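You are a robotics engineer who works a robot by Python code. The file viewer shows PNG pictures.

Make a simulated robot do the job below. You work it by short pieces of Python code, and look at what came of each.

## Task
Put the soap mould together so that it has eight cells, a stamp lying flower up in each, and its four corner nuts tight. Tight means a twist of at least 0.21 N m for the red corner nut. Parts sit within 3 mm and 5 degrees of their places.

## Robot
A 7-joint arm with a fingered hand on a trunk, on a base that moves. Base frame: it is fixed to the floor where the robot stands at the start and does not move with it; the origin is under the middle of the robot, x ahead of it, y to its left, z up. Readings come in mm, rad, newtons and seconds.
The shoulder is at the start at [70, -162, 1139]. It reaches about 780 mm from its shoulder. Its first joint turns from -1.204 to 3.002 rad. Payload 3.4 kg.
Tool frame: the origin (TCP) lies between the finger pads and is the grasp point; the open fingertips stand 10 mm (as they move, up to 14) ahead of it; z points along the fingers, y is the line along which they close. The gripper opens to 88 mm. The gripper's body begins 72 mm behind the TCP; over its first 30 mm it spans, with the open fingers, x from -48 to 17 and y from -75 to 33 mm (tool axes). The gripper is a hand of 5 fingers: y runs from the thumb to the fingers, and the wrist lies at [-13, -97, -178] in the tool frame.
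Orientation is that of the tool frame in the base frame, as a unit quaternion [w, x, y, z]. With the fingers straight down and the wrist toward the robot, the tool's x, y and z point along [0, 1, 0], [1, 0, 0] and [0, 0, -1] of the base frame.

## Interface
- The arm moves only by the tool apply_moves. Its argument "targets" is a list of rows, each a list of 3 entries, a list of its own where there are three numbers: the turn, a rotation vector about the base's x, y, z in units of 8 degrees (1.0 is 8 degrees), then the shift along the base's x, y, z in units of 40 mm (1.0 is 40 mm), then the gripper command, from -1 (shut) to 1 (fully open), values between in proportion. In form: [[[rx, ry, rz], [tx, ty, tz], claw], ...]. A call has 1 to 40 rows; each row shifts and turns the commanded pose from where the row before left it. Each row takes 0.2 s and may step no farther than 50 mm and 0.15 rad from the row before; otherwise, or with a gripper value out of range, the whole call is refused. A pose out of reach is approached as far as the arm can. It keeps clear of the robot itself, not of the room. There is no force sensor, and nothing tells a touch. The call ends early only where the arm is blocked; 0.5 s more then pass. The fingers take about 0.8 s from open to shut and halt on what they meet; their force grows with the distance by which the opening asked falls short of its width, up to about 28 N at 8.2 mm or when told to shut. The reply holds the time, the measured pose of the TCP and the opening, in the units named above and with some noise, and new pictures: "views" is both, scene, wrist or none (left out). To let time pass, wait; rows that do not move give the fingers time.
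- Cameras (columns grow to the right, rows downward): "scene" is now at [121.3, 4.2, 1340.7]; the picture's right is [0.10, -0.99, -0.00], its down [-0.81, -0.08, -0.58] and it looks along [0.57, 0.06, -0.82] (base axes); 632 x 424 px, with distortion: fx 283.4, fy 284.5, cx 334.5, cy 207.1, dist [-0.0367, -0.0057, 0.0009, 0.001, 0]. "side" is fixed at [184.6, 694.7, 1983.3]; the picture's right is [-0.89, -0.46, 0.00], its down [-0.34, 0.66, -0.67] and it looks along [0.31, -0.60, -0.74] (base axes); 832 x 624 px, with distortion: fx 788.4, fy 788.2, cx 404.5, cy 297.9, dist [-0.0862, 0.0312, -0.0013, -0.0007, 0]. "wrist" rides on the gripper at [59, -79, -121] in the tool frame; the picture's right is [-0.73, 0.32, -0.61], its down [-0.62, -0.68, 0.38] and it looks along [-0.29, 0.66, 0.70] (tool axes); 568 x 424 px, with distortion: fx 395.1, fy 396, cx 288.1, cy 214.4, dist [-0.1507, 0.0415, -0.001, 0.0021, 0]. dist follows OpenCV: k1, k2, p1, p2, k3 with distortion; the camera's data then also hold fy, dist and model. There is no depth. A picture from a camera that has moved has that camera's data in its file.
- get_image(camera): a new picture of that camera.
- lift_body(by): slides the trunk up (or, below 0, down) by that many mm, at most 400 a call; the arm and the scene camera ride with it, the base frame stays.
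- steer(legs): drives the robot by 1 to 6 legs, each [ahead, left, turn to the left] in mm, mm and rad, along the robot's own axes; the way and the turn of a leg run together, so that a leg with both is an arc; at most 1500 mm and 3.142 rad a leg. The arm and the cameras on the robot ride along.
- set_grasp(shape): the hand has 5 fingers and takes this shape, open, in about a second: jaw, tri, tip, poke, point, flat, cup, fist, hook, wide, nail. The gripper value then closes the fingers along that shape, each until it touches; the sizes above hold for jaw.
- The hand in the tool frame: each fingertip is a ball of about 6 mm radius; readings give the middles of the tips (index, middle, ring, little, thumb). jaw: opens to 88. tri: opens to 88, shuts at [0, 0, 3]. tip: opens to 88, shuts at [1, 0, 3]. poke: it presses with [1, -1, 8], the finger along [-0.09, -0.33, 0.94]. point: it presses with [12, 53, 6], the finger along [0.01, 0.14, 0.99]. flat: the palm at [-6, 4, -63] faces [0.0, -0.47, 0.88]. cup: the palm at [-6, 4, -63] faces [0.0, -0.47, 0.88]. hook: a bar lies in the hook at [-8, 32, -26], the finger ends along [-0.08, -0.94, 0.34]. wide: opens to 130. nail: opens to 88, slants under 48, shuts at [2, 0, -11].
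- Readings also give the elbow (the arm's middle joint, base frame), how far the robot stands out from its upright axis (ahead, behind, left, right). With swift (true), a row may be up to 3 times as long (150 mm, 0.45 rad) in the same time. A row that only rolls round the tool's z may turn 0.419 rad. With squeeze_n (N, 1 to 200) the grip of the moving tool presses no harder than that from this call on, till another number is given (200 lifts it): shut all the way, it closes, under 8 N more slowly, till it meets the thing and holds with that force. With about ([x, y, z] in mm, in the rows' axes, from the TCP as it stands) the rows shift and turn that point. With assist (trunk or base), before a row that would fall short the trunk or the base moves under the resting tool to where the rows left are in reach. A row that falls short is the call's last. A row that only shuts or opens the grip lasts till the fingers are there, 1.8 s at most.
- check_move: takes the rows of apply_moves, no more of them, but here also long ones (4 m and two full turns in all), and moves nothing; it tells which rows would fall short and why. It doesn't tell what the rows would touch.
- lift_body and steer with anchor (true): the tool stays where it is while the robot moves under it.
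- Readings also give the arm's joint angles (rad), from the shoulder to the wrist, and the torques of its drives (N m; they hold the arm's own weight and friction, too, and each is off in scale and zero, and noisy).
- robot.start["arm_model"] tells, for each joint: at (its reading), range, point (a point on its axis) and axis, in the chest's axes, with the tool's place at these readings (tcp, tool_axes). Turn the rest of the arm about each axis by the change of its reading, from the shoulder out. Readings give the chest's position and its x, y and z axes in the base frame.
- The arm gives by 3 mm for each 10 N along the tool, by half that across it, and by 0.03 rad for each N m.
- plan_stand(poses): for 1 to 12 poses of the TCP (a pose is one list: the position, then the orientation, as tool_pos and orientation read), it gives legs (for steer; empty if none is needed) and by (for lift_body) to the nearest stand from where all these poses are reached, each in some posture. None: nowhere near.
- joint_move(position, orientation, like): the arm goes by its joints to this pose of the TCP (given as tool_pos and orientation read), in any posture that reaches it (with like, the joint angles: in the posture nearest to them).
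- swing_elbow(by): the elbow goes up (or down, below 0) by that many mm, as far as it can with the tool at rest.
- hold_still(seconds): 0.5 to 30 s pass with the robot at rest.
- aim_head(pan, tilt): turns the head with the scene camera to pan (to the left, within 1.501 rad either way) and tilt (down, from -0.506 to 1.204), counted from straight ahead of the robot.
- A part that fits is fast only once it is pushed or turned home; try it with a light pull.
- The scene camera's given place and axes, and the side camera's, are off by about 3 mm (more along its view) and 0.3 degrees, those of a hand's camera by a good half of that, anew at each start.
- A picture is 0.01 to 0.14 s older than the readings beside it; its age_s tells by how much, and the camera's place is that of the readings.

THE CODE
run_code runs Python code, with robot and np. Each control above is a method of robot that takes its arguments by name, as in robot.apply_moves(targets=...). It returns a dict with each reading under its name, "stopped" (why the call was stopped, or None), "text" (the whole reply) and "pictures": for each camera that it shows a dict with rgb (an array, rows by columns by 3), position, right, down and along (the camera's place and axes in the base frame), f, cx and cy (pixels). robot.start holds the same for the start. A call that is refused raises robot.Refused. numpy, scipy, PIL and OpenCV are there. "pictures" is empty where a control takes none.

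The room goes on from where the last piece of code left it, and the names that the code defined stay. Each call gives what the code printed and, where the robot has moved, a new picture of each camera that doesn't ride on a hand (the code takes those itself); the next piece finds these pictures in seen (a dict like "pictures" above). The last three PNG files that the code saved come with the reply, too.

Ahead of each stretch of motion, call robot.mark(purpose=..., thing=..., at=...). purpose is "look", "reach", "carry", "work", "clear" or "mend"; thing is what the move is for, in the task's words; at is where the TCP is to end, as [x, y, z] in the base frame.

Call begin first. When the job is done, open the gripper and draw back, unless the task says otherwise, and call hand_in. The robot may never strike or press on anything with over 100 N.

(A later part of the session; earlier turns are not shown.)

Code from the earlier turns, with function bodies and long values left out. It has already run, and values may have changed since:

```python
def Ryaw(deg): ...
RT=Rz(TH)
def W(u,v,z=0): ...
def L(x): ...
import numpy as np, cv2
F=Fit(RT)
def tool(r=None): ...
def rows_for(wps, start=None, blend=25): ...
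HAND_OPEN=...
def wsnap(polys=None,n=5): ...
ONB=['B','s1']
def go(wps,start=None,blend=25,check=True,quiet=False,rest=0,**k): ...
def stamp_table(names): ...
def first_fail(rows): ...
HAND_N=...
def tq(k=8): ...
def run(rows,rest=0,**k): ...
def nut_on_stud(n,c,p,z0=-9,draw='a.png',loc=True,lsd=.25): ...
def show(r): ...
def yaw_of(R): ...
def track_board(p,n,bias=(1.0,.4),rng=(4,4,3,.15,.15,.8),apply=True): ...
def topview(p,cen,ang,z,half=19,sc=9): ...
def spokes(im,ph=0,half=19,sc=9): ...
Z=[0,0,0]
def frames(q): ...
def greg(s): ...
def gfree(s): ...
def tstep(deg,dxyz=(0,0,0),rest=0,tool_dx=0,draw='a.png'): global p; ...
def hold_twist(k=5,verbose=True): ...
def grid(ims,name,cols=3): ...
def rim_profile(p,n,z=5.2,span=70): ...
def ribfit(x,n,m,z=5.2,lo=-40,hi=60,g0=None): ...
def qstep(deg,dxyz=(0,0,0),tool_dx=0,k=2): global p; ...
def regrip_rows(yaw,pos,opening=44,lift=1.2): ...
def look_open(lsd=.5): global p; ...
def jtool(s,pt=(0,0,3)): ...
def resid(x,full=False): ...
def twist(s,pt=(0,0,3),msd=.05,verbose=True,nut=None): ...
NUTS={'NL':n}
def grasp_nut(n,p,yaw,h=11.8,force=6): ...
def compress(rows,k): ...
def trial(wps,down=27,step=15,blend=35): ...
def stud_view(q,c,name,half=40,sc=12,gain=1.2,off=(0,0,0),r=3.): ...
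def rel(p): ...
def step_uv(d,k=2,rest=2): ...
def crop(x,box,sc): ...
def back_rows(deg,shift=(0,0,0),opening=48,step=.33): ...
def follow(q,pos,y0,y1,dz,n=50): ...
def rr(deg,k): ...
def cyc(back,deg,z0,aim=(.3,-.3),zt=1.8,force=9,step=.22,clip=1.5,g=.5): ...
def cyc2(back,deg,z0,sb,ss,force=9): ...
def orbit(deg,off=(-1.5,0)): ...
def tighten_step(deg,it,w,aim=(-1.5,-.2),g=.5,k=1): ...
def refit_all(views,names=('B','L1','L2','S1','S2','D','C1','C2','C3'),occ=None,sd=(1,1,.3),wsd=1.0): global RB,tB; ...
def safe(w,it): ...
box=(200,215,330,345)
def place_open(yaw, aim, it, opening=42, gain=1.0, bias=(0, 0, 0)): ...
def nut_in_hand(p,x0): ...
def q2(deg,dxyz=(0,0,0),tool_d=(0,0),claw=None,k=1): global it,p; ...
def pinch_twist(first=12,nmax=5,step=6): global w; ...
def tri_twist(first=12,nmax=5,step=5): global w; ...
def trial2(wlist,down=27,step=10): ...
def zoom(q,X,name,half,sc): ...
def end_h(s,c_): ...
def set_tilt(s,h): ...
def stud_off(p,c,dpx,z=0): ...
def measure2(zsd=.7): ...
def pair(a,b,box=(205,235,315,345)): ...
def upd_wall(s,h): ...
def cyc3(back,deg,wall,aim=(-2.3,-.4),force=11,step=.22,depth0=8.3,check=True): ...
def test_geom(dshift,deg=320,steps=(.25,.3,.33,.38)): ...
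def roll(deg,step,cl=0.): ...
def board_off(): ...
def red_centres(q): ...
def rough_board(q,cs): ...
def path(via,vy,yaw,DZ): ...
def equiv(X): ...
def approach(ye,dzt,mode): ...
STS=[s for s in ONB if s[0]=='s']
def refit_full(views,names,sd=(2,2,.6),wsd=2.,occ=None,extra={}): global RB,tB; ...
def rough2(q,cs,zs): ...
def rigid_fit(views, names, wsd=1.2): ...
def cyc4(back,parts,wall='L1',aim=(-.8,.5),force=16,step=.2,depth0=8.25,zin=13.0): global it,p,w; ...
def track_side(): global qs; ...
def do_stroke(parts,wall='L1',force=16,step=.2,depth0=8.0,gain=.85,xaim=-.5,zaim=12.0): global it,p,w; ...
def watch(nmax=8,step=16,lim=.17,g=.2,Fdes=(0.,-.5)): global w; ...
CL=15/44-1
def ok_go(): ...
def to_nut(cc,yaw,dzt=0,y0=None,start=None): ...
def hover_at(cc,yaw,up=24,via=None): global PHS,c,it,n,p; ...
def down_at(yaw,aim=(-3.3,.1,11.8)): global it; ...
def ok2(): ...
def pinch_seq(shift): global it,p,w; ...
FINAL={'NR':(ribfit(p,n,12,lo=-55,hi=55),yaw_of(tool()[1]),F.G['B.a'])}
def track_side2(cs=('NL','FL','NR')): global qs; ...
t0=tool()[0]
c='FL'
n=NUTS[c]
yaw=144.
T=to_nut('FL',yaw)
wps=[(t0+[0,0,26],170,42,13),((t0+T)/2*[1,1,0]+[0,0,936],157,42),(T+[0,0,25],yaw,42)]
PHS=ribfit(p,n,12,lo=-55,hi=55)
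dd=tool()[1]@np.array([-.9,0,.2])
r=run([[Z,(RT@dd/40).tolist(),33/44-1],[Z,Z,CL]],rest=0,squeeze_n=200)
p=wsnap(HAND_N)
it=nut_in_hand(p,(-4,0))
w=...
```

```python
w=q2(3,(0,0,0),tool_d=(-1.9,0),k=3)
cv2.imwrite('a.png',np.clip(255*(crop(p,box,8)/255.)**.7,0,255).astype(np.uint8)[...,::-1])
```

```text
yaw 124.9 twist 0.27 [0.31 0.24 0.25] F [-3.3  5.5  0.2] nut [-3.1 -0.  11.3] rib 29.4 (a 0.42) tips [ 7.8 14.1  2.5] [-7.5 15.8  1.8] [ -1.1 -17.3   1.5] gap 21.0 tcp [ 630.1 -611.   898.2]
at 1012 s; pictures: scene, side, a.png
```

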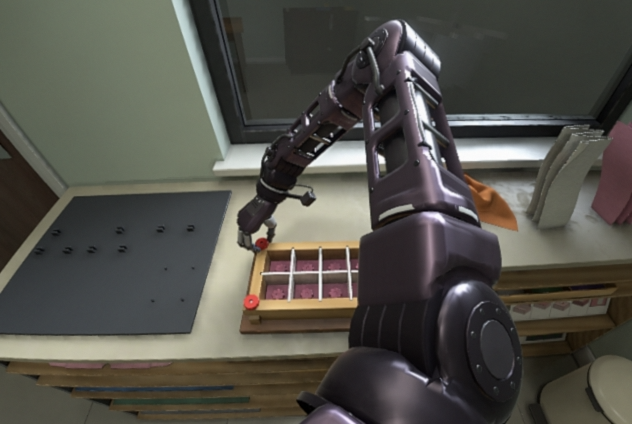

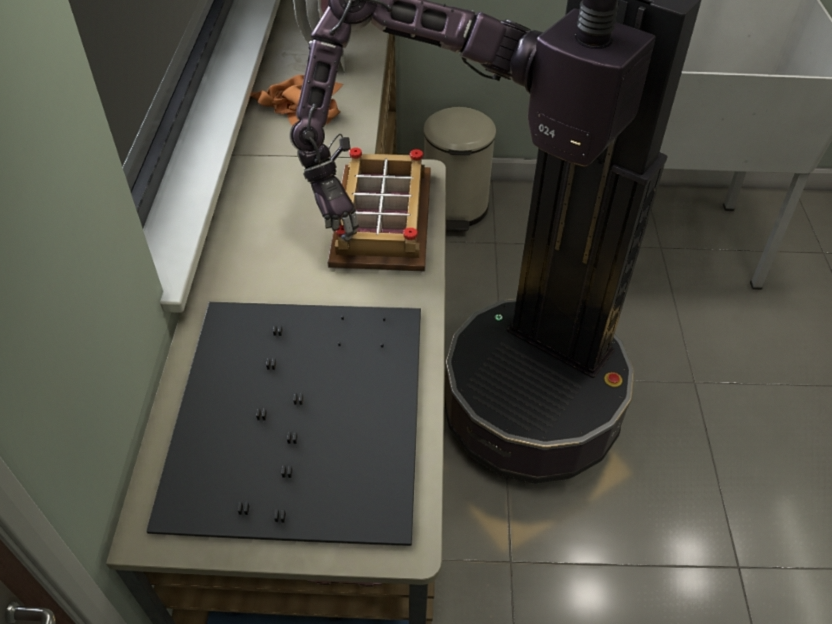

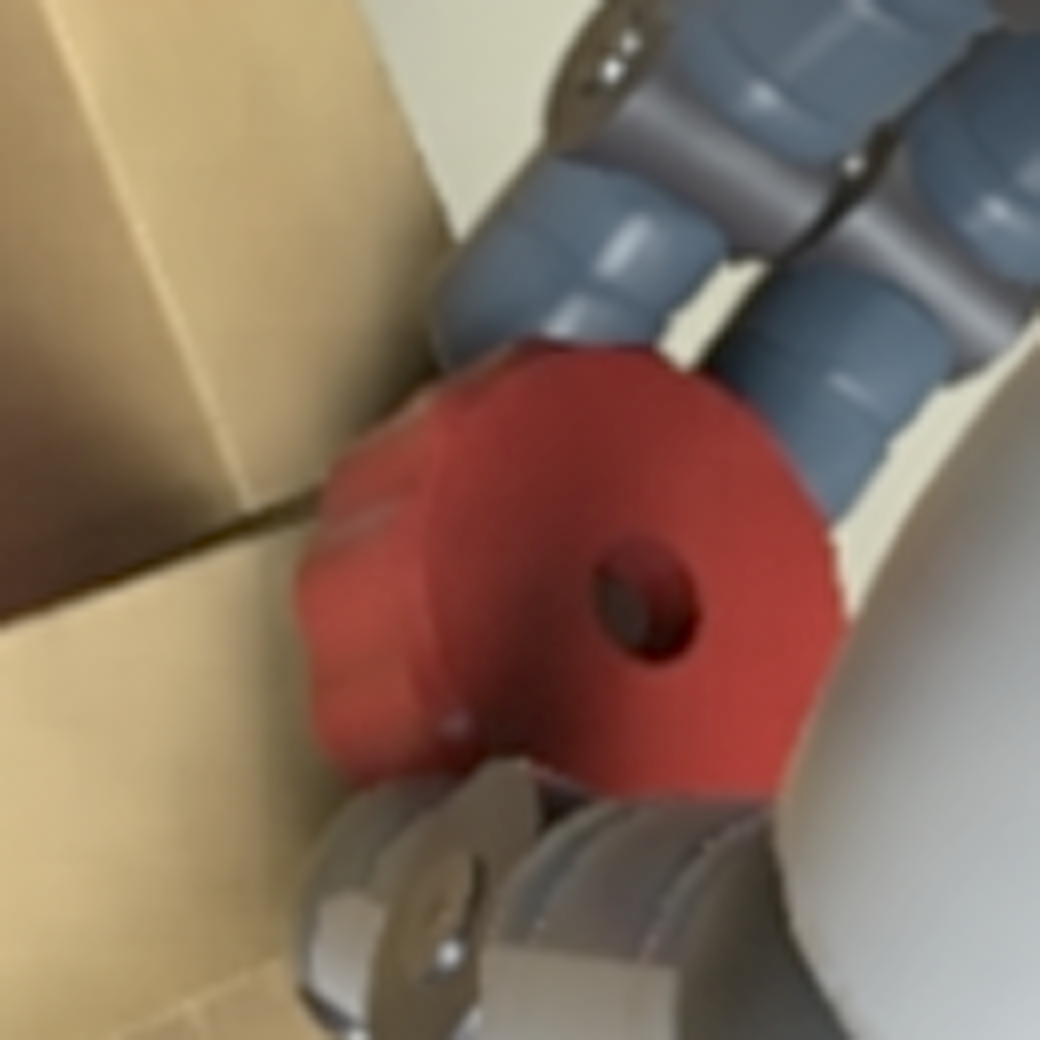

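```python
print(tool())
```

```text
(array([ 630.12, -610.99,  898.2 ]), array([[-0.82, -0.57, -0.  ],
       [-0.57,  0.82,  0.  ],
       [ 0.  ,  0.  , -1.  ]]))
at 1012 s; pictures: none, as the robot has not moved
```

```python
t0,R0=tool(); y0=yaw_of(R0); print(y0, PHS, ribfit(wsnap(HAND_N),n,12,lo=-55,hi=15))
robot.mark(purpose='clear',thing='corner nut',at=L(W(*(t0+[0,0,26]))))
r=run([[Z,Z,42/44-1]])
it=look_open(); twist(r); print(yaw_of(tool()[1]), tool()[0])
```

```text
124.90119210204318 (np.float64(29.651650868892517), np.float64(0.23949811402228327), np.float64(0.16038142160855492)) (np.float64(29.5102066479544), np.float64(0.423220632200367), np.float64(0.2344136217685172))
t 1013.1 stop None tcp(uv) [ 630.8  -606.01  898.5 ] rpy [  0.14  -0.21 124.13] gap 42.1 base [ 135.17 -780.99] 54.71 chest z 1186.5
   q [-0.927, 2.149, 0.152, 1.7, -0.12, 0.574, 1.319] tq [8.98, 3.58, 2.69, -1.21, 0.32, 0.18, 0.05] elbow [ 612.57 -843.17 1265.4 ]
   tips [[7.9, 27.3, 3.0], [-6.5, 26.5, 2.9]] [0.9, -28.4, 1.6] roll room [3.316, -1.047]
locate [228, 228, 228, 228, 59] n=665 med 0.21 inl 0.73 [ 1.4  -3.06 -0.43  0.05 -0.14  0.06] sd [0.12 0.16 0.12]
   nut [34, 34, 34, 34, 34] n=67 med 0.32 off tip [  0.48   0.48 -12.21] sd [0.1  0.36 0.45] in tool [-0.86 -1.93 11.87] vtool [ 631.1  -608.83  898.69]
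   ribs open [28.14  0.18  0.4 ]
   t 1013.1 F [ 0.6 -1.1 -1.2] M [-0.   -0.02] TWIST 0.03 +- 0.04 res [ 1.4 -0.2 -0.9  0.9  0.4 -0.5 -0.3] gap 42.1
124.13355444940456 [ 630.8  -606.01  898.5 ]
at 1013 s; pictures: scene, side
```

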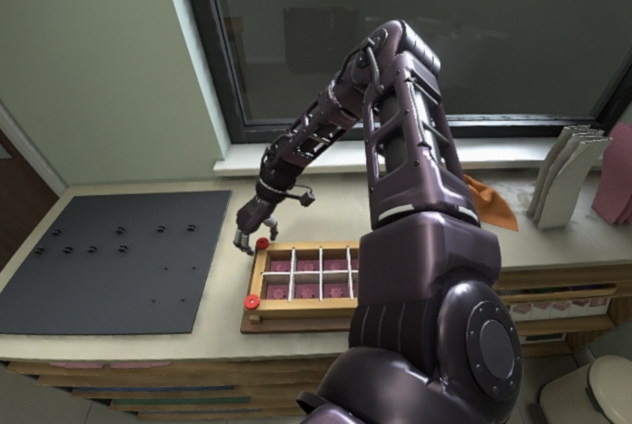

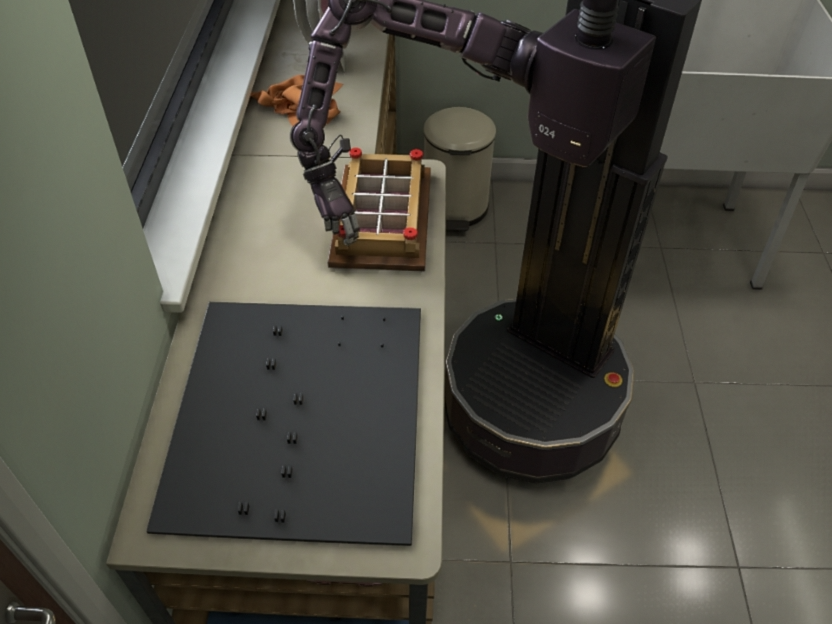

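```python
hover_at('FR',143)
pFRh=p
from PIL import Image
Image.fromarray(p['rgb']).save('a.png')
```

```text
t 1016.0 stop None tcp(uv) [ 623.24 -868.49  923.7 ] rpy [ -0.31  -0.19 143.04] gap 42.1 base [ 135.13 -781.08] 54.71 chest z 1186.4
   q [0.04, 2.047, -1.049, 1.738, -0.267, 1.026, 0.665] tq [2.06, 8.06, 2.2, -1.16, 0.23, 0.28, 0.07] elbow [ 551.37 -976.17 1305.5 ]
locate [275, 275, 274, 273, 112] n=687 med 0.20 inl 0.79 [ 0.4  -3.06  0.38 -0.06 -0.04 -0.04] sd [0.23 0.16 0.19]
   nut [51, 51, 51, 50, 50] n=91 med 0.34 off tip [  0.33   1.01 -12.47] sd [0.14 0.36 0.49] in tool [-6.98  0.54 36.37] vtool [ 623.03 -871.35  922.92]
ribs [1.9  0.29 0.18]
   t 1016.0 F [0.1 0.5 1. ] M [0.02 0.03] TWIST 0.00 +- 0.04 res [-0.7  0.1  1.5  0.6 -1.  -0.2  0.7] gap 42.1
at 1016 s; pictures: scene, side, b.png, a.png
```

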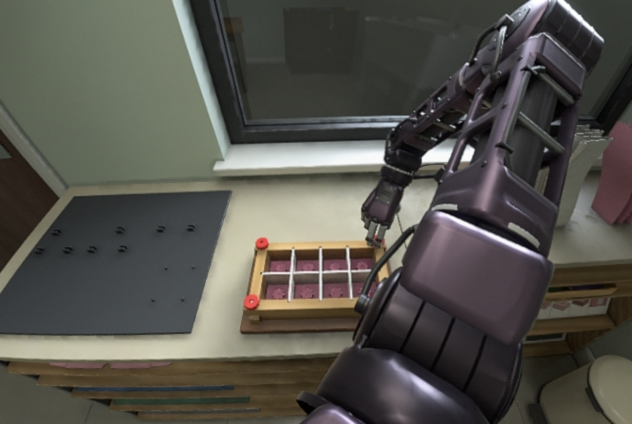

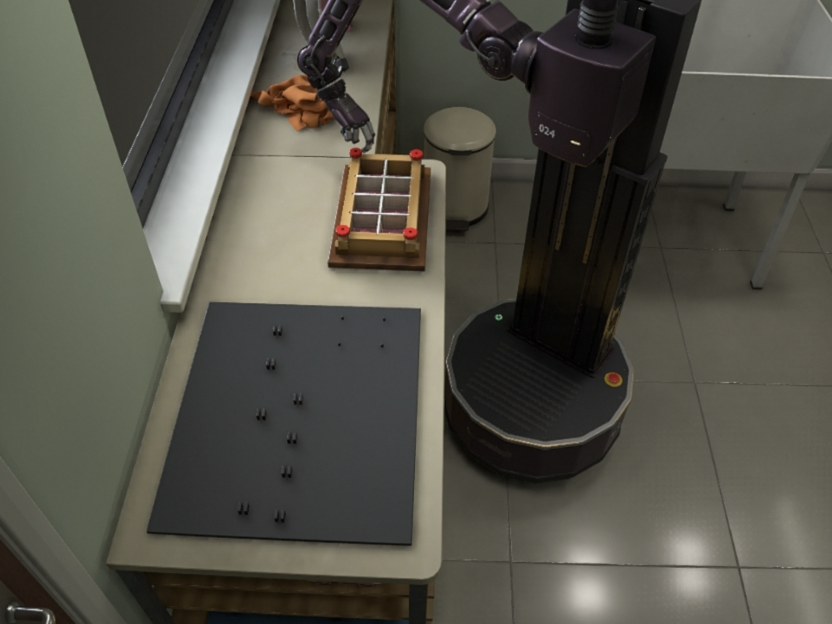

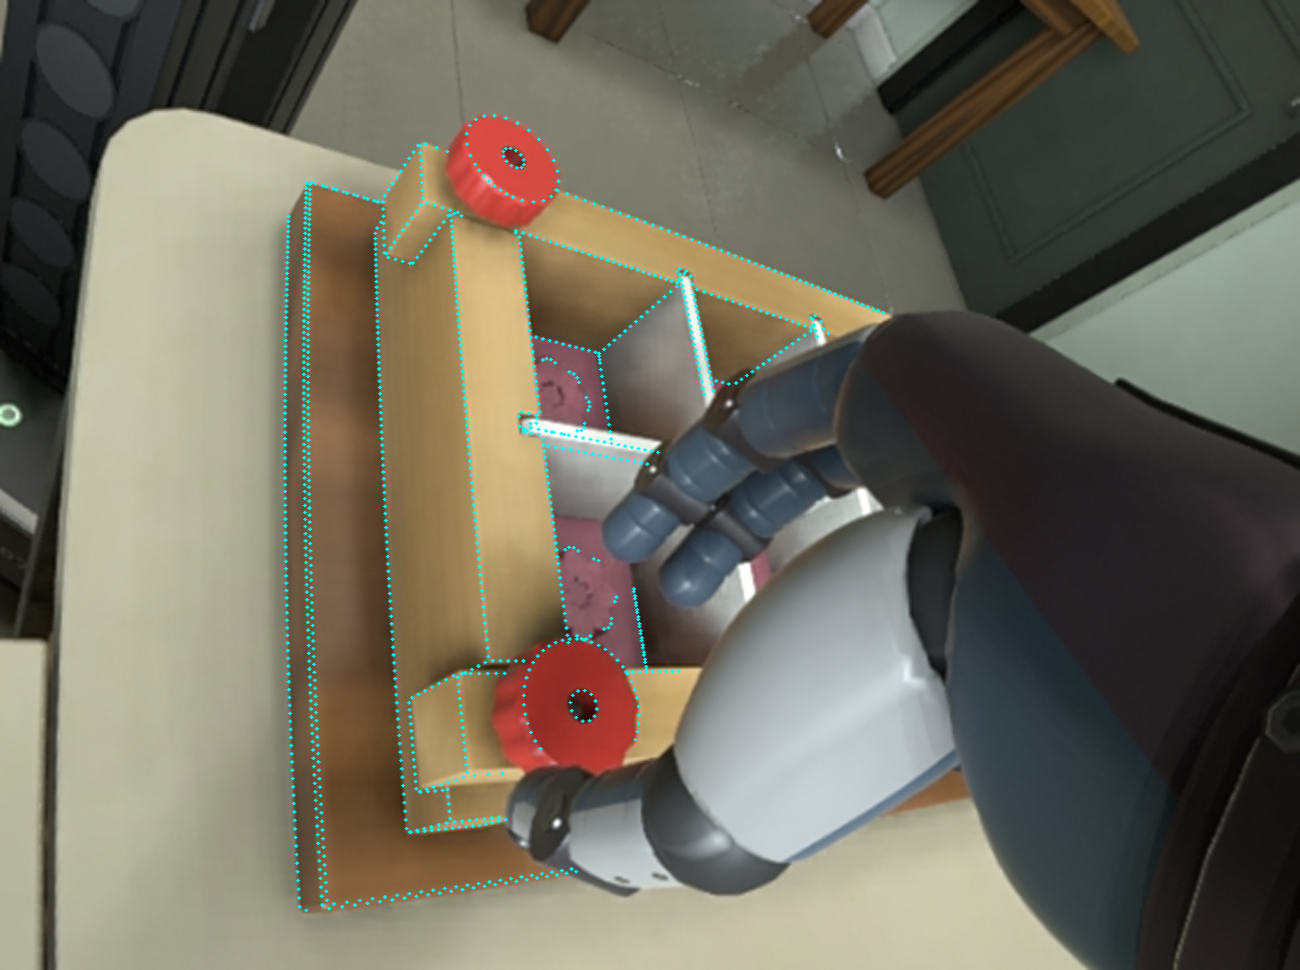

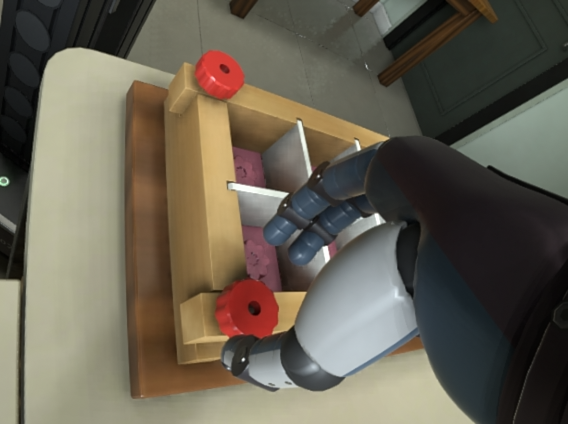

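```python
robot.mark(purpose='reach',thing='corner nut',at=L(W(*to_nut('FR',143))))
down_at(143,aim=(-3.2,.3,12))
print(it)
```

```text
t 1017.3 stop None tcp(uv) [ 625.79 -866.81  900.7 ] rpy [  0.14   0.18 143.04] gap 42.1 base [ 135.17 -780.99] 54.71 chest z 1186.4
   q [0.0, 1.977, -1.014, 1.696, -0.302, 1.004, 0.684] tq [2.28, 8.28, 2.26, -1.17, 0.21, 0.25, 0.07] elbow [ 560.59 -977.95 1287.9 ]
locate [282, 279, 277, 277, 154] n=738 med 0.19 inl 0.83 [ 0.74 -2.06 -0.27 -0.06 -0.04 -0.07] sd [0.21 0.13 0.17]
   nut [44, 44, 44, 44, 44] n=70 med 0.17 off tip [  0.14   0.6  -11.65] sd [0.15 0.37 0.51] in tool [-2.25  2.21 12.47] vtool [ 627.03 -868.84  899.86]
   ribs open [1.4  0.38 0.14]
   t 1017.3 F [0.  0.2 0.9] M [0.02 0.03] TWIST 0.01 +- 0.04 res [-0.7  0.   1.5  0.6 -1.  -0.2  0.7] gap 42.1
[-2.25  2.21 12.47]
at 1017 s; pictures: scene, side
```

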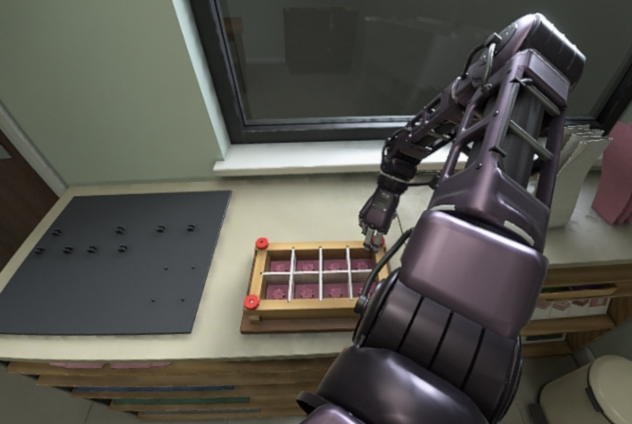

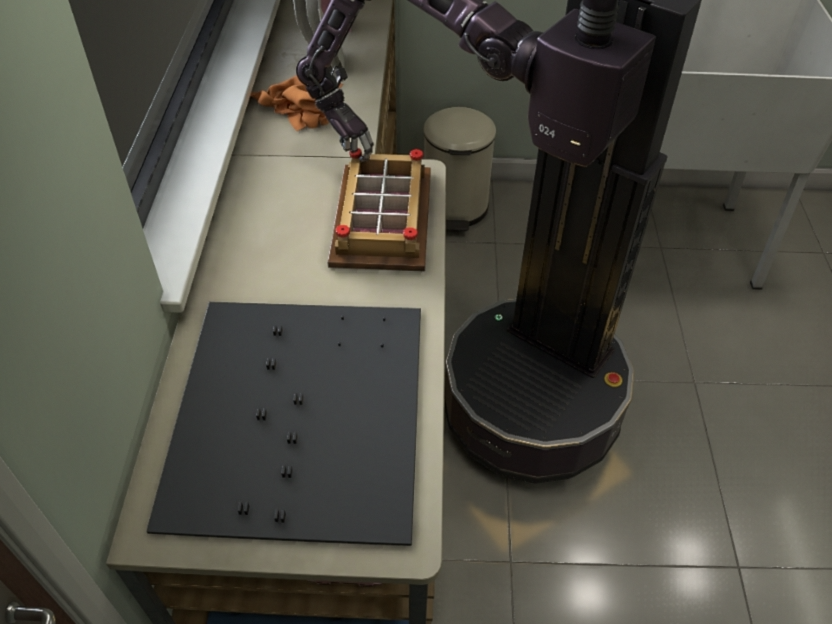

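```python
robot.mark(purpose='work',thing='corner nut',at=L(W(*tool()[0])))
dd=tool()[1]@np.array([1.0,1.2,.4])
r=run([[[0,0,1.5/8],(RT@dd/40).tolist(),33/44-1],[Z,Z,CL]],rest=0,squeeze_n=200)
p=wsnap(HAND_N); it=nut_in_hand(p,(-4,0)); print(it,np.array(ribfit(p,n,12,lo=-55,hi=15))); w=twist(r,nut=it)
w=q2(12,orbit(12,(-4.7,.5)),tool_d=(-.7,0))
if ok2(): w=q2(4,orbit(4,(-5,.5)),tool_d=(-1.2,0),k=1)
cv2.imwrite('a.png',np.clip(255*(crop(p,box,8)/255.)**.7,0,255).astype(np.uint8)[...,::-1])
print(ok2())
```

```text
t 1018.6 stop None tcp(uv) [ 625.03 -866.57  898.2 ] rpy [  0.16   0.01 144.67] gap 21.6 base [ 135.22 -781.12] 54.71 chest z 1185.7
   q [-0.007, 1.974, -1.004, 1.698, -0.321, 1.009, 0.679] tq [3.05, 8.54, 2.72, 0.11, 1.12, 0.43, 0.05] elbow [ 560.13 -977.52 1280.4 ]
   tips [[6.9, 15.7, 2.5], [-7.9, 16.6, 2.4]] [1.7, -14.7, 1.9] roll room [2.793, -3.491]
[-4.45  3.24 12.52] [4.93 0.43 0.26]
   t 1018.6 F [-1.3  2.9 -0.3] M [ 0.01 -0.01] TWIST 0.06 +- 0.04 res [-0.3  2.1 -0.6  1.2  0.3 -0.7 -0.2] gap 21.6
yaw 132.6 twist 0.08 [0.08] F [-2.2  3.8 -0.3] nut [-4.2  0.9 11.3] rib 29.3 (a 0.31) tips [ 7.3 15.5  1.2] [-6.4 17.4  2.2] [ -1.9 -15.9   2.5] gap 20.0 tcp [ 624.6 -867.3  899.6]
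yaw 128.8 twist 0.12 [0.12] F [-2.8  4.7  0.6] nut [-3.1  0.8 11.7] rib 29.6 (a 0.37) tips [ 8.5 14.2  1.8] [-6.9 16.6  3.3] [ -0.9 -17.    2.8] gap 20.3 tcp [ 624.6 -864.9  898.2]
True
at 1021 s; pictures: scene, side, a.png
```

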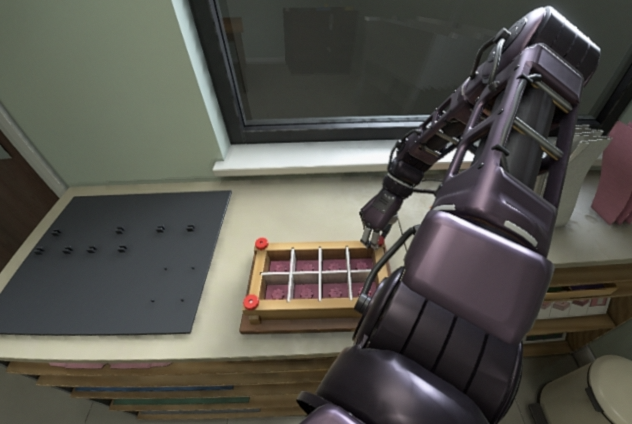

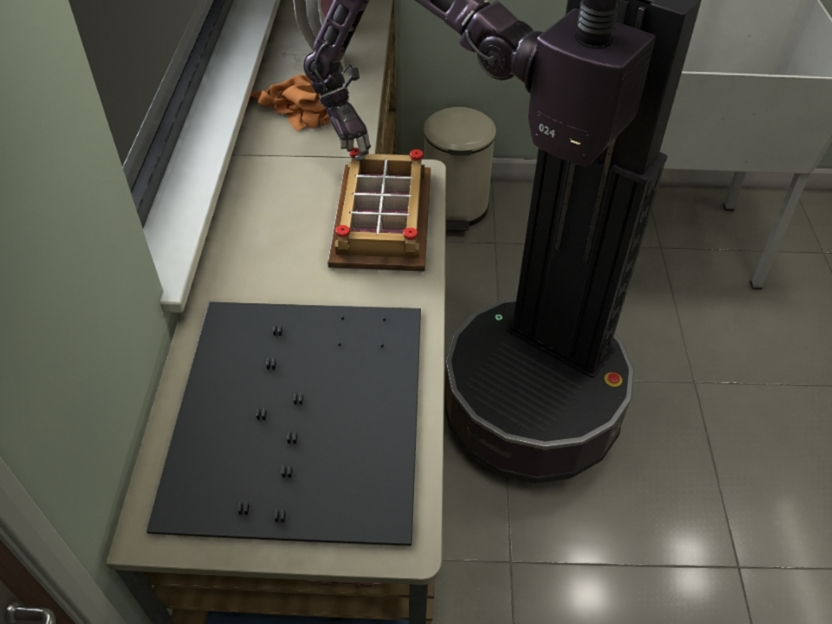

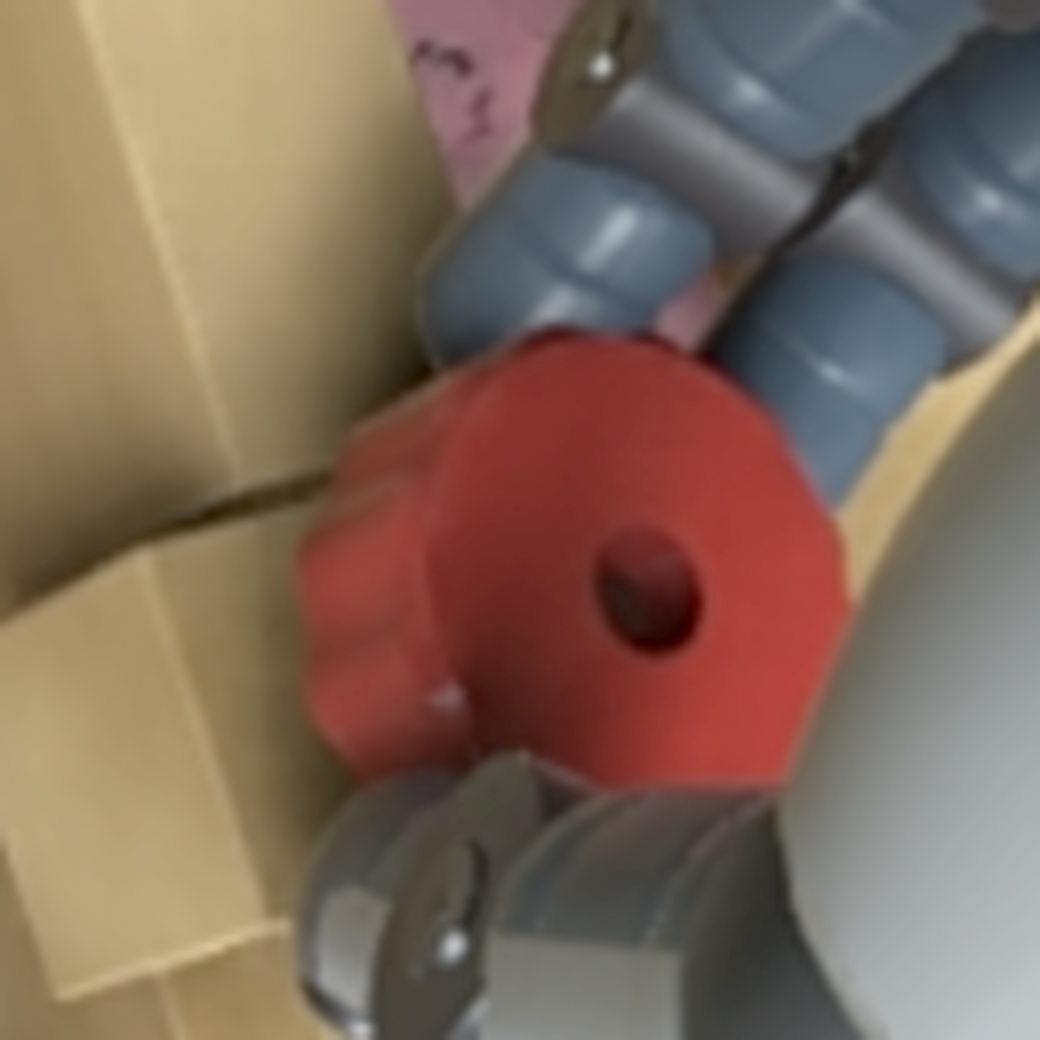

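```python
w=q2(3,orbit(3,(-4,.5)),tool_d=(-1.2,0),k=2)
cv2.imwrite('a.png',np.clip(255*(crop(p,box,8)/255.)**.7,0,255).astype(np.uint8)[...,::-1])
print(ok2())
```

```text
yaw 125.8 twist 0.21 [0.24 0.19] F [-3.6  4.7  1.2] nut [-2.6  0.8 11.3] rib 0.5 (a 0.35) tips [ 7.8 15.1  3.2] [-7.8 16.6  3.2] [ -1.1 -16.4   2. ] gap 19.6 tcp [ 624.8 -864.8  898.3]
True
at 1022 s; pictures: scene, side, a.png
```

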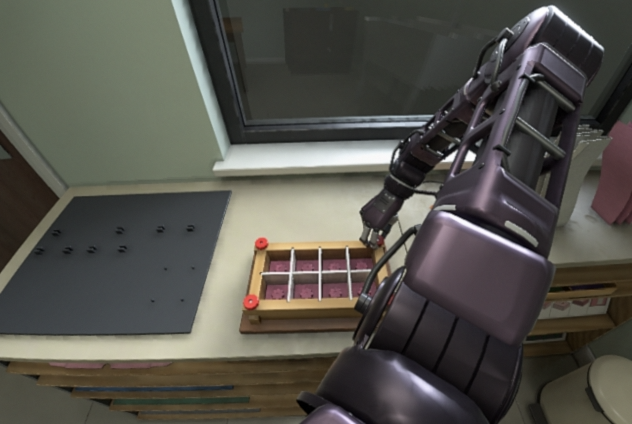

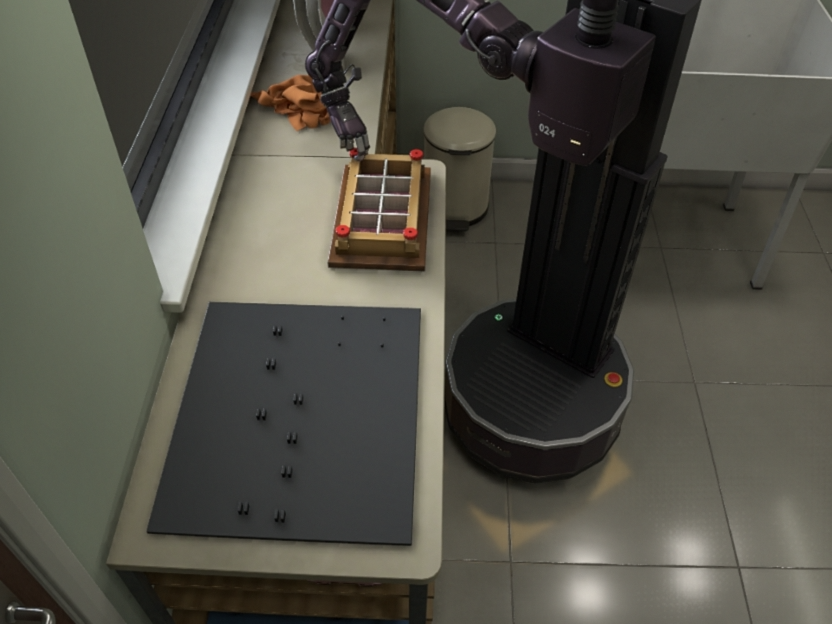

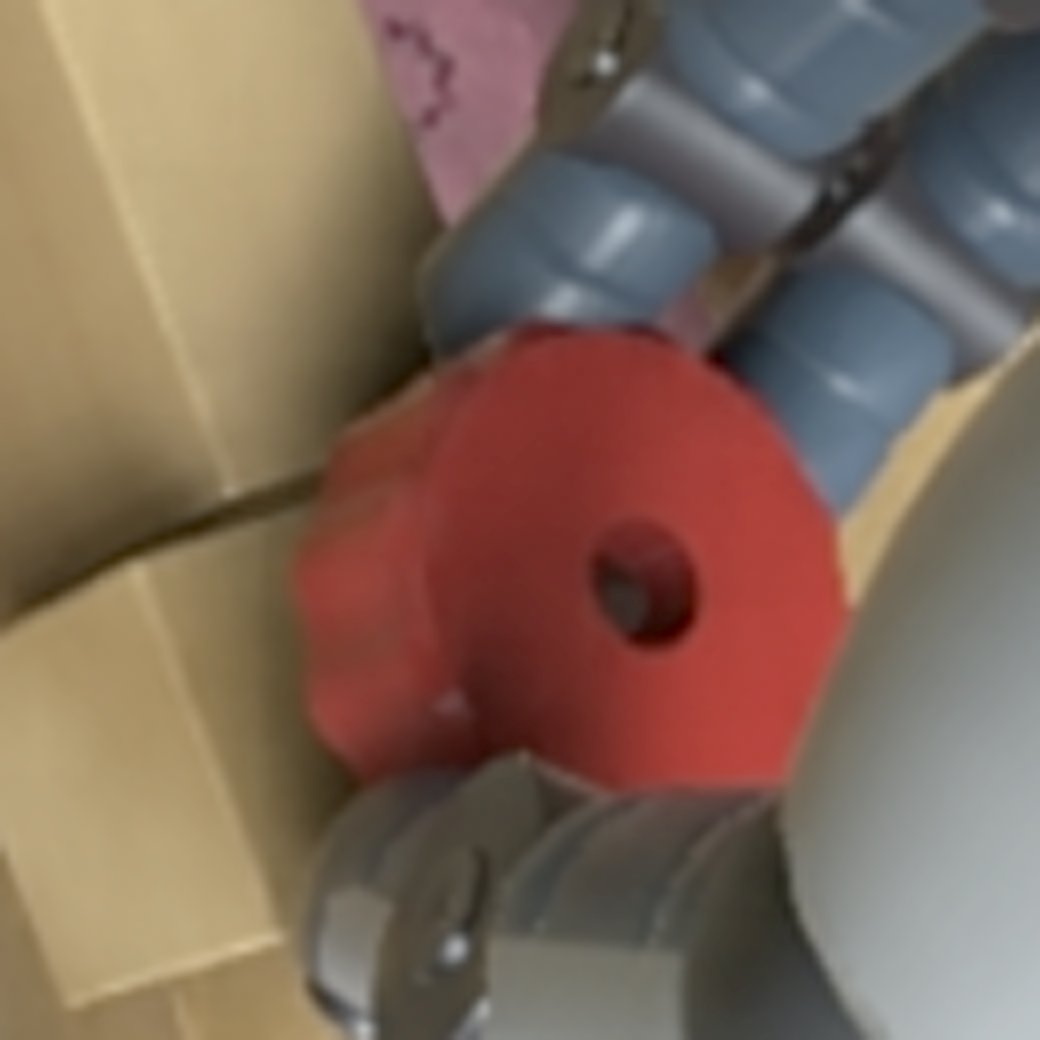

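```python
t0,R0=tool()
robot.mark(purpose='clear',thing='corner nut',at=L(W(*(t0+[0,0,30]))))
r=run([[Z,Z,42/44-1]])
it=look_open(); twist(r); print(yaw_of(tool()[1]), tool()[0]); pFRo=p
```

```text
t 1023.4 stop None tcp(uv) [ 625.78 -861.18  898.5 ] rpy [  0.1   -0.06 125.57] gap 42.1 base [ 135.17 -780.99] 54.71 chest z 1186.2
   q [0.077, 2.011, -1.152, 1.759, -0.103, 0.852, 0.747] tq [2.17, 8.62, 2.04, -1.27, 0.33, 0.29, 0.06] elbow [ 552.3  -982.46 1295.3 ]
   tips [[7.2, 26.3, 3.0], [-8.4, 27.3, 3.2]] [-0.4, -28.8, 1.7] roll room [2.443, -3.84]
locate [391, 390, 385, 385, 373] n=1026 med 0.21 inl 0.84 [ 0.67 -2.01  0.84 -0.12 -0.07 -0.04] sd [0.19 0.07 0.13]
   nut [40, 40, 40, 39, 39] n=78 med 0.28 off tip [  0.28   0.78 -12.03] sd [0.1  0.34 0.44] in tool [-0.11 -0.87 11.47] vtool [ 626.21 -864.94  898.46]
   ribs open [26.87  0.19  0.34]
   t 1023.4 F [ 0.2 -0.1 -0.4] M [ 0.01 -0.  ] TWIST 0.02 +- 0.04 res [ 0.1  0.4  0.1  0.4 -0.2 -0.2  0.1] gap 42.1
125.56956169669517 [ 625.78 -861.18  898.5 ]
at 1023 s; pictures: scene, side
```

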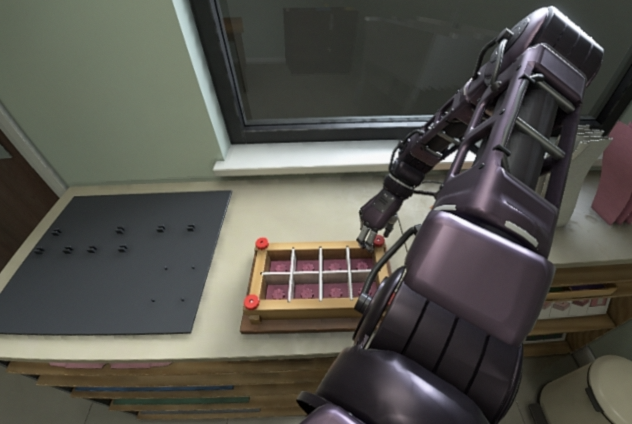

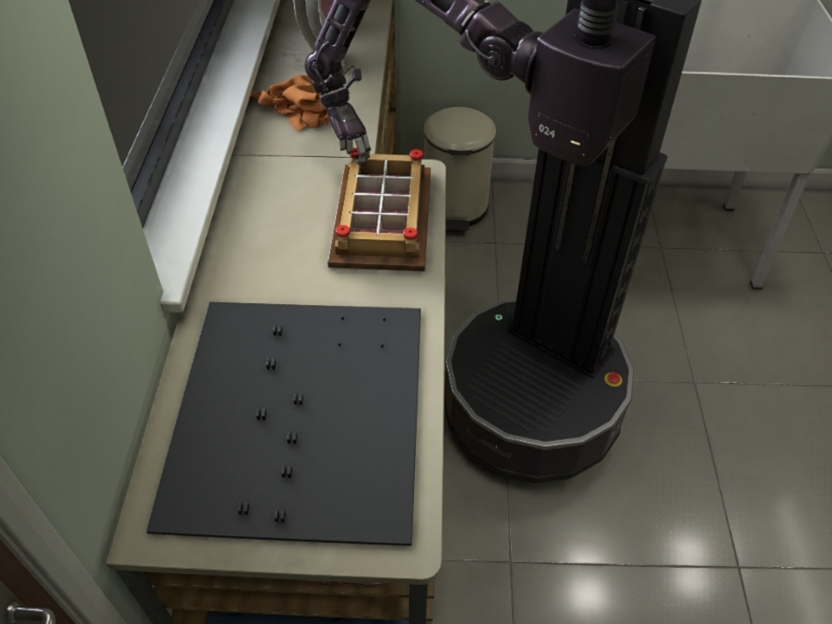

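```python
print({k:round(float(v),2) for k,v in F.G.items() if '.' not in k and not k[0]=='w' or k in('wp',)} if len([k for k in F.G if '.' not in k])<120 else len([k for k in F.G if '.' not in k]))
print(ONB); print(STS); stamp_table(STS)
RB,tB=F.pose('B')
for s in ONB:
    R,t=F.pose(s); Rr=RB.T@R; print(s,((t-tB)@RB).round(1),'yaw %.1f'%np.degrees(np.arctan2(Rr[1,0],Rr[0,0])),'z axis',Rr[:,2].round(3))
```

```text
{'t': 19.85, 'H': 47.39, 'hl': 23.46, 'sa': 67.97, 'sb': 128.05, 'eL': 17.67, 'eS': 17.9, 'bL': 116.56, 'bS': 56.64, 'gw': 5.27, 'gd': 5.97, 'p': 59.99, 'rh': 3.65, 'lD': 122.44, 'lC': 62.35, 'td': 4.01, 'Hd': 44.44, 'sw': 5.32, 'hs': 22.97, 'wp': 53.05, 'hp': 6.1, 'rk': 13.5, 'hk': 15.15, 'rn': 13.41, 'hn': 14.77, 'rnh': 3.11, 'ma': 208.56, 'mb': 243.52, 'ba': 99.43, 'bb': 159.34, 'bh': 17.23, 'rw': 3.76, 'rz': 2.58, 'ra': 55.89, 'rb': 115.83, 'rs': 2.69, 'hst': 59.8, 'zm': 827.53, 'zb': 839.22, 'ph': 0.0, 'dp': 9.88, 'rp': 3.13, 'rt': 2.91, 'bc': 0.86, 'rtop': 2.05}
['B', 's1', 's8', 's6', 's7', 's2', 's3', 's4', 'S2', 's5', 'S1', 'L1', 'L2', 'D', 'C3', 'C2', 'C1', 'n2', 'n3', 'n1', 'n4']
['s1', 's8', 's6', 's7', 's2', 's3', 's4', 's5']
s1 [ 28.83 -91.45] rot 0.2 x 2.1 55.5 y -118.1 -64.7
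s8 [ 28.73 -31.67] rot -0.4 x 1.9 55.6 y -58.5 -4.9
s6 [-30.94 -90.83] rot -0.4 x -57.7 -4.1 y -117.6 -64.0
s7 [-31.24 -29.98] rot 0.6 x -58.1 -4.3 y -56.9 -3.1
s2 [30.89 87.76] rot -0.1 x 4.2 57.5 y 61.1 114.4
s3 [-28.18  89.7 ] rot -1.1 x -55.3 -1.0 y 62.6 116.8
s4 [30.61 28.91] rot 0.6 x 3.7 57.5 y 2.0 55.8
s5 [-28.84  29.93] rot 0.2 x -55.5 -2.1 y 3.2 56.6
B [0. 0. 0.] yaw 0.0 z axis [0. 0. 1.]
s1 [ 28.8 -91.4   0. ] yaw -89.8 z axis [0. 0. 1.]
s8 [ 28.7 -31.7   0. ] yaw -0.4 z axis [0. 0. 1.]
s6 [-30.9 -90.8   0. ] yaw -0.4 z axis [0. 0. 1.]
s7 [-31.2 -30.    0. ] yaw -89.4 z axis [0. 0. 1.]
s2 [30.9 87.8  0. ] yaw -90.1 z axis [0. 0. 1.]
s3 [-28.2  89.7   0. ] yaw -1.1 z axis [0. 0. 1.]
s4 [30.6 28.9  0. ] yaw -89.4 z axis [0. 0. 1.]
S2 [ -0.6 128.1  -0. ] yaw -179.8 z axis [0. 0. 1.]
s5 [-28.8  29.9   0. ] yaw 0.2 z axis [0. 0. 1.]
S1 [  -0.9 -128.4    0.2] yaw -0.2 z axis [0. 0. 1.]
L1 [68.   0.1  0. ] yaw 90.1 z axis [0. 0. 1.]
L2 [-68.2   0.    0. ] yaw -90.1 z axis [0. 0. 1.]
D [3.6 0.4 2.3] yaw 89.2 z axis [-0.  0.  1.]
C3 [ -1.4 -59.2   2.3] yaw -0.2 z axis [ 0. -0.  1.]
C2 [-1.6  0.7  2.6] yaw -0.6 z axis [-0.01 -0.    1.  ]
C1 [-1.4 60.2  2.9] yaw -0.7 z axis [-0.   -0.01  1.  ]
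n2 [ 68.4 128.5  47.6] yaw 1.3 z axis [0. 0. 1.]
n3 [-67.3 129.1  48.6] yaw 1.3 z axis [0. 0. 1.]
n1 [ -67.5 -127.7   47.8] yaw -2.9 z axis [0. 0. 1.]
n4 [  68.3 -127.3   47.8] yaw 1.3 z axis [-0.  0.  1.]
at 1023 s; pictures: none, as the robot has not moved
```

```python
RB,tB=F.pose('B')
Rc=np.array([[-0.73,0.32,-0.61],[-0.62,-0.68,0.38],[-0.29,0.66,0.70]]); pc=np.array([59,-79,-121.])
cen=np.array([[x,y,15.] for x in(-30,30) for y in(-90,-30,30,90)])@RB.T+tB
res=[]
for yaw in (110,125,140,155):
  for u in range(480,700,20):
    for v in range(-900,-660,20):
      for z in (1010,1040,1070,1100):
        R=Ryaw(yaw); C0=np.array([u,v,z])+R@pc; d=(cen-C0); x=(d@R)@Rc.T; px=cv2.projectPoints(x,np.zeros(3),np.zeros(3),np.array([[395.1,0,288.1],[0,396,214.4],[0,0,1]]),np.array([-.1507,.0415,-.001,.0021,0]))[0][:,0]
        db=d@RB; sl=np.abs(db[:,:2]/db[:,2:]).max()
        if px[:,0].min()>35 and px[:,0].max()<255 and px[:,1].min()>30 and px[:,1].max()<385: res.append((round(sl,2),yaw,u,v,z))
res.sort(); print(res[:12]); print([r_ for r_ in res if r_[4]==1040][:5]); print([r_ for r_ in res if r_[4]==1070][:5]); print([r_ for r_ in res if r_[1]==125][:5])
```

```text
[(np.float64(0.54), 155, 620, -760, 1100), (np.float64(0.54), 155, 640, -760, 1100), (np.float64(0.54), 155, 660, -760, 1100), (np.float64(0.54), 155, 680, -760, 1100), (np.float64(0.58), 155, 660, -760, 1070), (np.float64(0.59), 155, 600, -780, 1100), (np.float64(0.59), 155, 620, -780, 1100), (np.float64(0.59), 155, 620, -760, 1070), (np.float64(0.59), 155, 640, -780, 1100), (np.float64(0.59), 155, 640, -760, 1070), (np.float64(0.59), 155, 660, -780, 1100), (np.float64(0.59), 155, 680, -780, 1100)]
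[(np.float64(0.64), 155, 680, -740, 1040), (np.float64(0.74), 140, 680, -780, 1040), (np.float64(0.81), 110, 600, -800, 1040), (np.float64(0.81), 125, 640, -800, 1040), (np.float64(0.81), 125, 660, -800, 1040)]
[(np.float64(0.58), 155, 660, -760, 1070), (np.float64(0.59), 155, 620, -760, 1070), (np.float64(0.59), 155, 640, -760, 1070), (np.float64(0.59), 155, 680, -760, 1070), (np.float64(0.67), 140, 620, -780, 1070)]
[(np.float64(0.68), 125, 600, -800, 1100), (np.float64(0.68), 125, 620, -800, 1100), (np.float64(0.68), 125, 640, -800, 1100), (np.float64(0.69), 125, 580, -800, 1100), (np.float64(0.73), 125, 660, -820, 1100)]
at 1023 s; pictures: none, as the robot has not moved
```

```python
t0,R0=tool(); T=np.array([600,-780,1090.])
robot.mark(purpose='clear',thing='soap mould',at=L(W(*T)))
r=go([(np.r_[t0[:2],930.],None,42,15),(T,150,88)],blend=20,rest=2)
pTop=wsnap(None,n=10)
cv2.imwrite('a.png',cv2.resize(pTop['rgb'],None,fx=2.3,fy=2.3,interpolation=cv2.INTER_CUBIC).astype(np.uint8)[...,::-1])
```

```text
t 1025.5 stop None tcp(uv) [ 600.26 -781.75 1089.5 ] rpy [ -0.25   0.23 150.12] gap 82.5 base [ 135.13 -781.08] 54.71 chest z 1186.6
   q [0.094, 2.374, -0.661, 1.883, -0.185, 1.288, 0.949] tq [3.76, 6.3, 2.37, -2.45, 0.63, 0.19, 0.01] elbow [ 498.94 -946.2  1397.8 ]
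at 1026 s; pictures: scene, side, a.png
```

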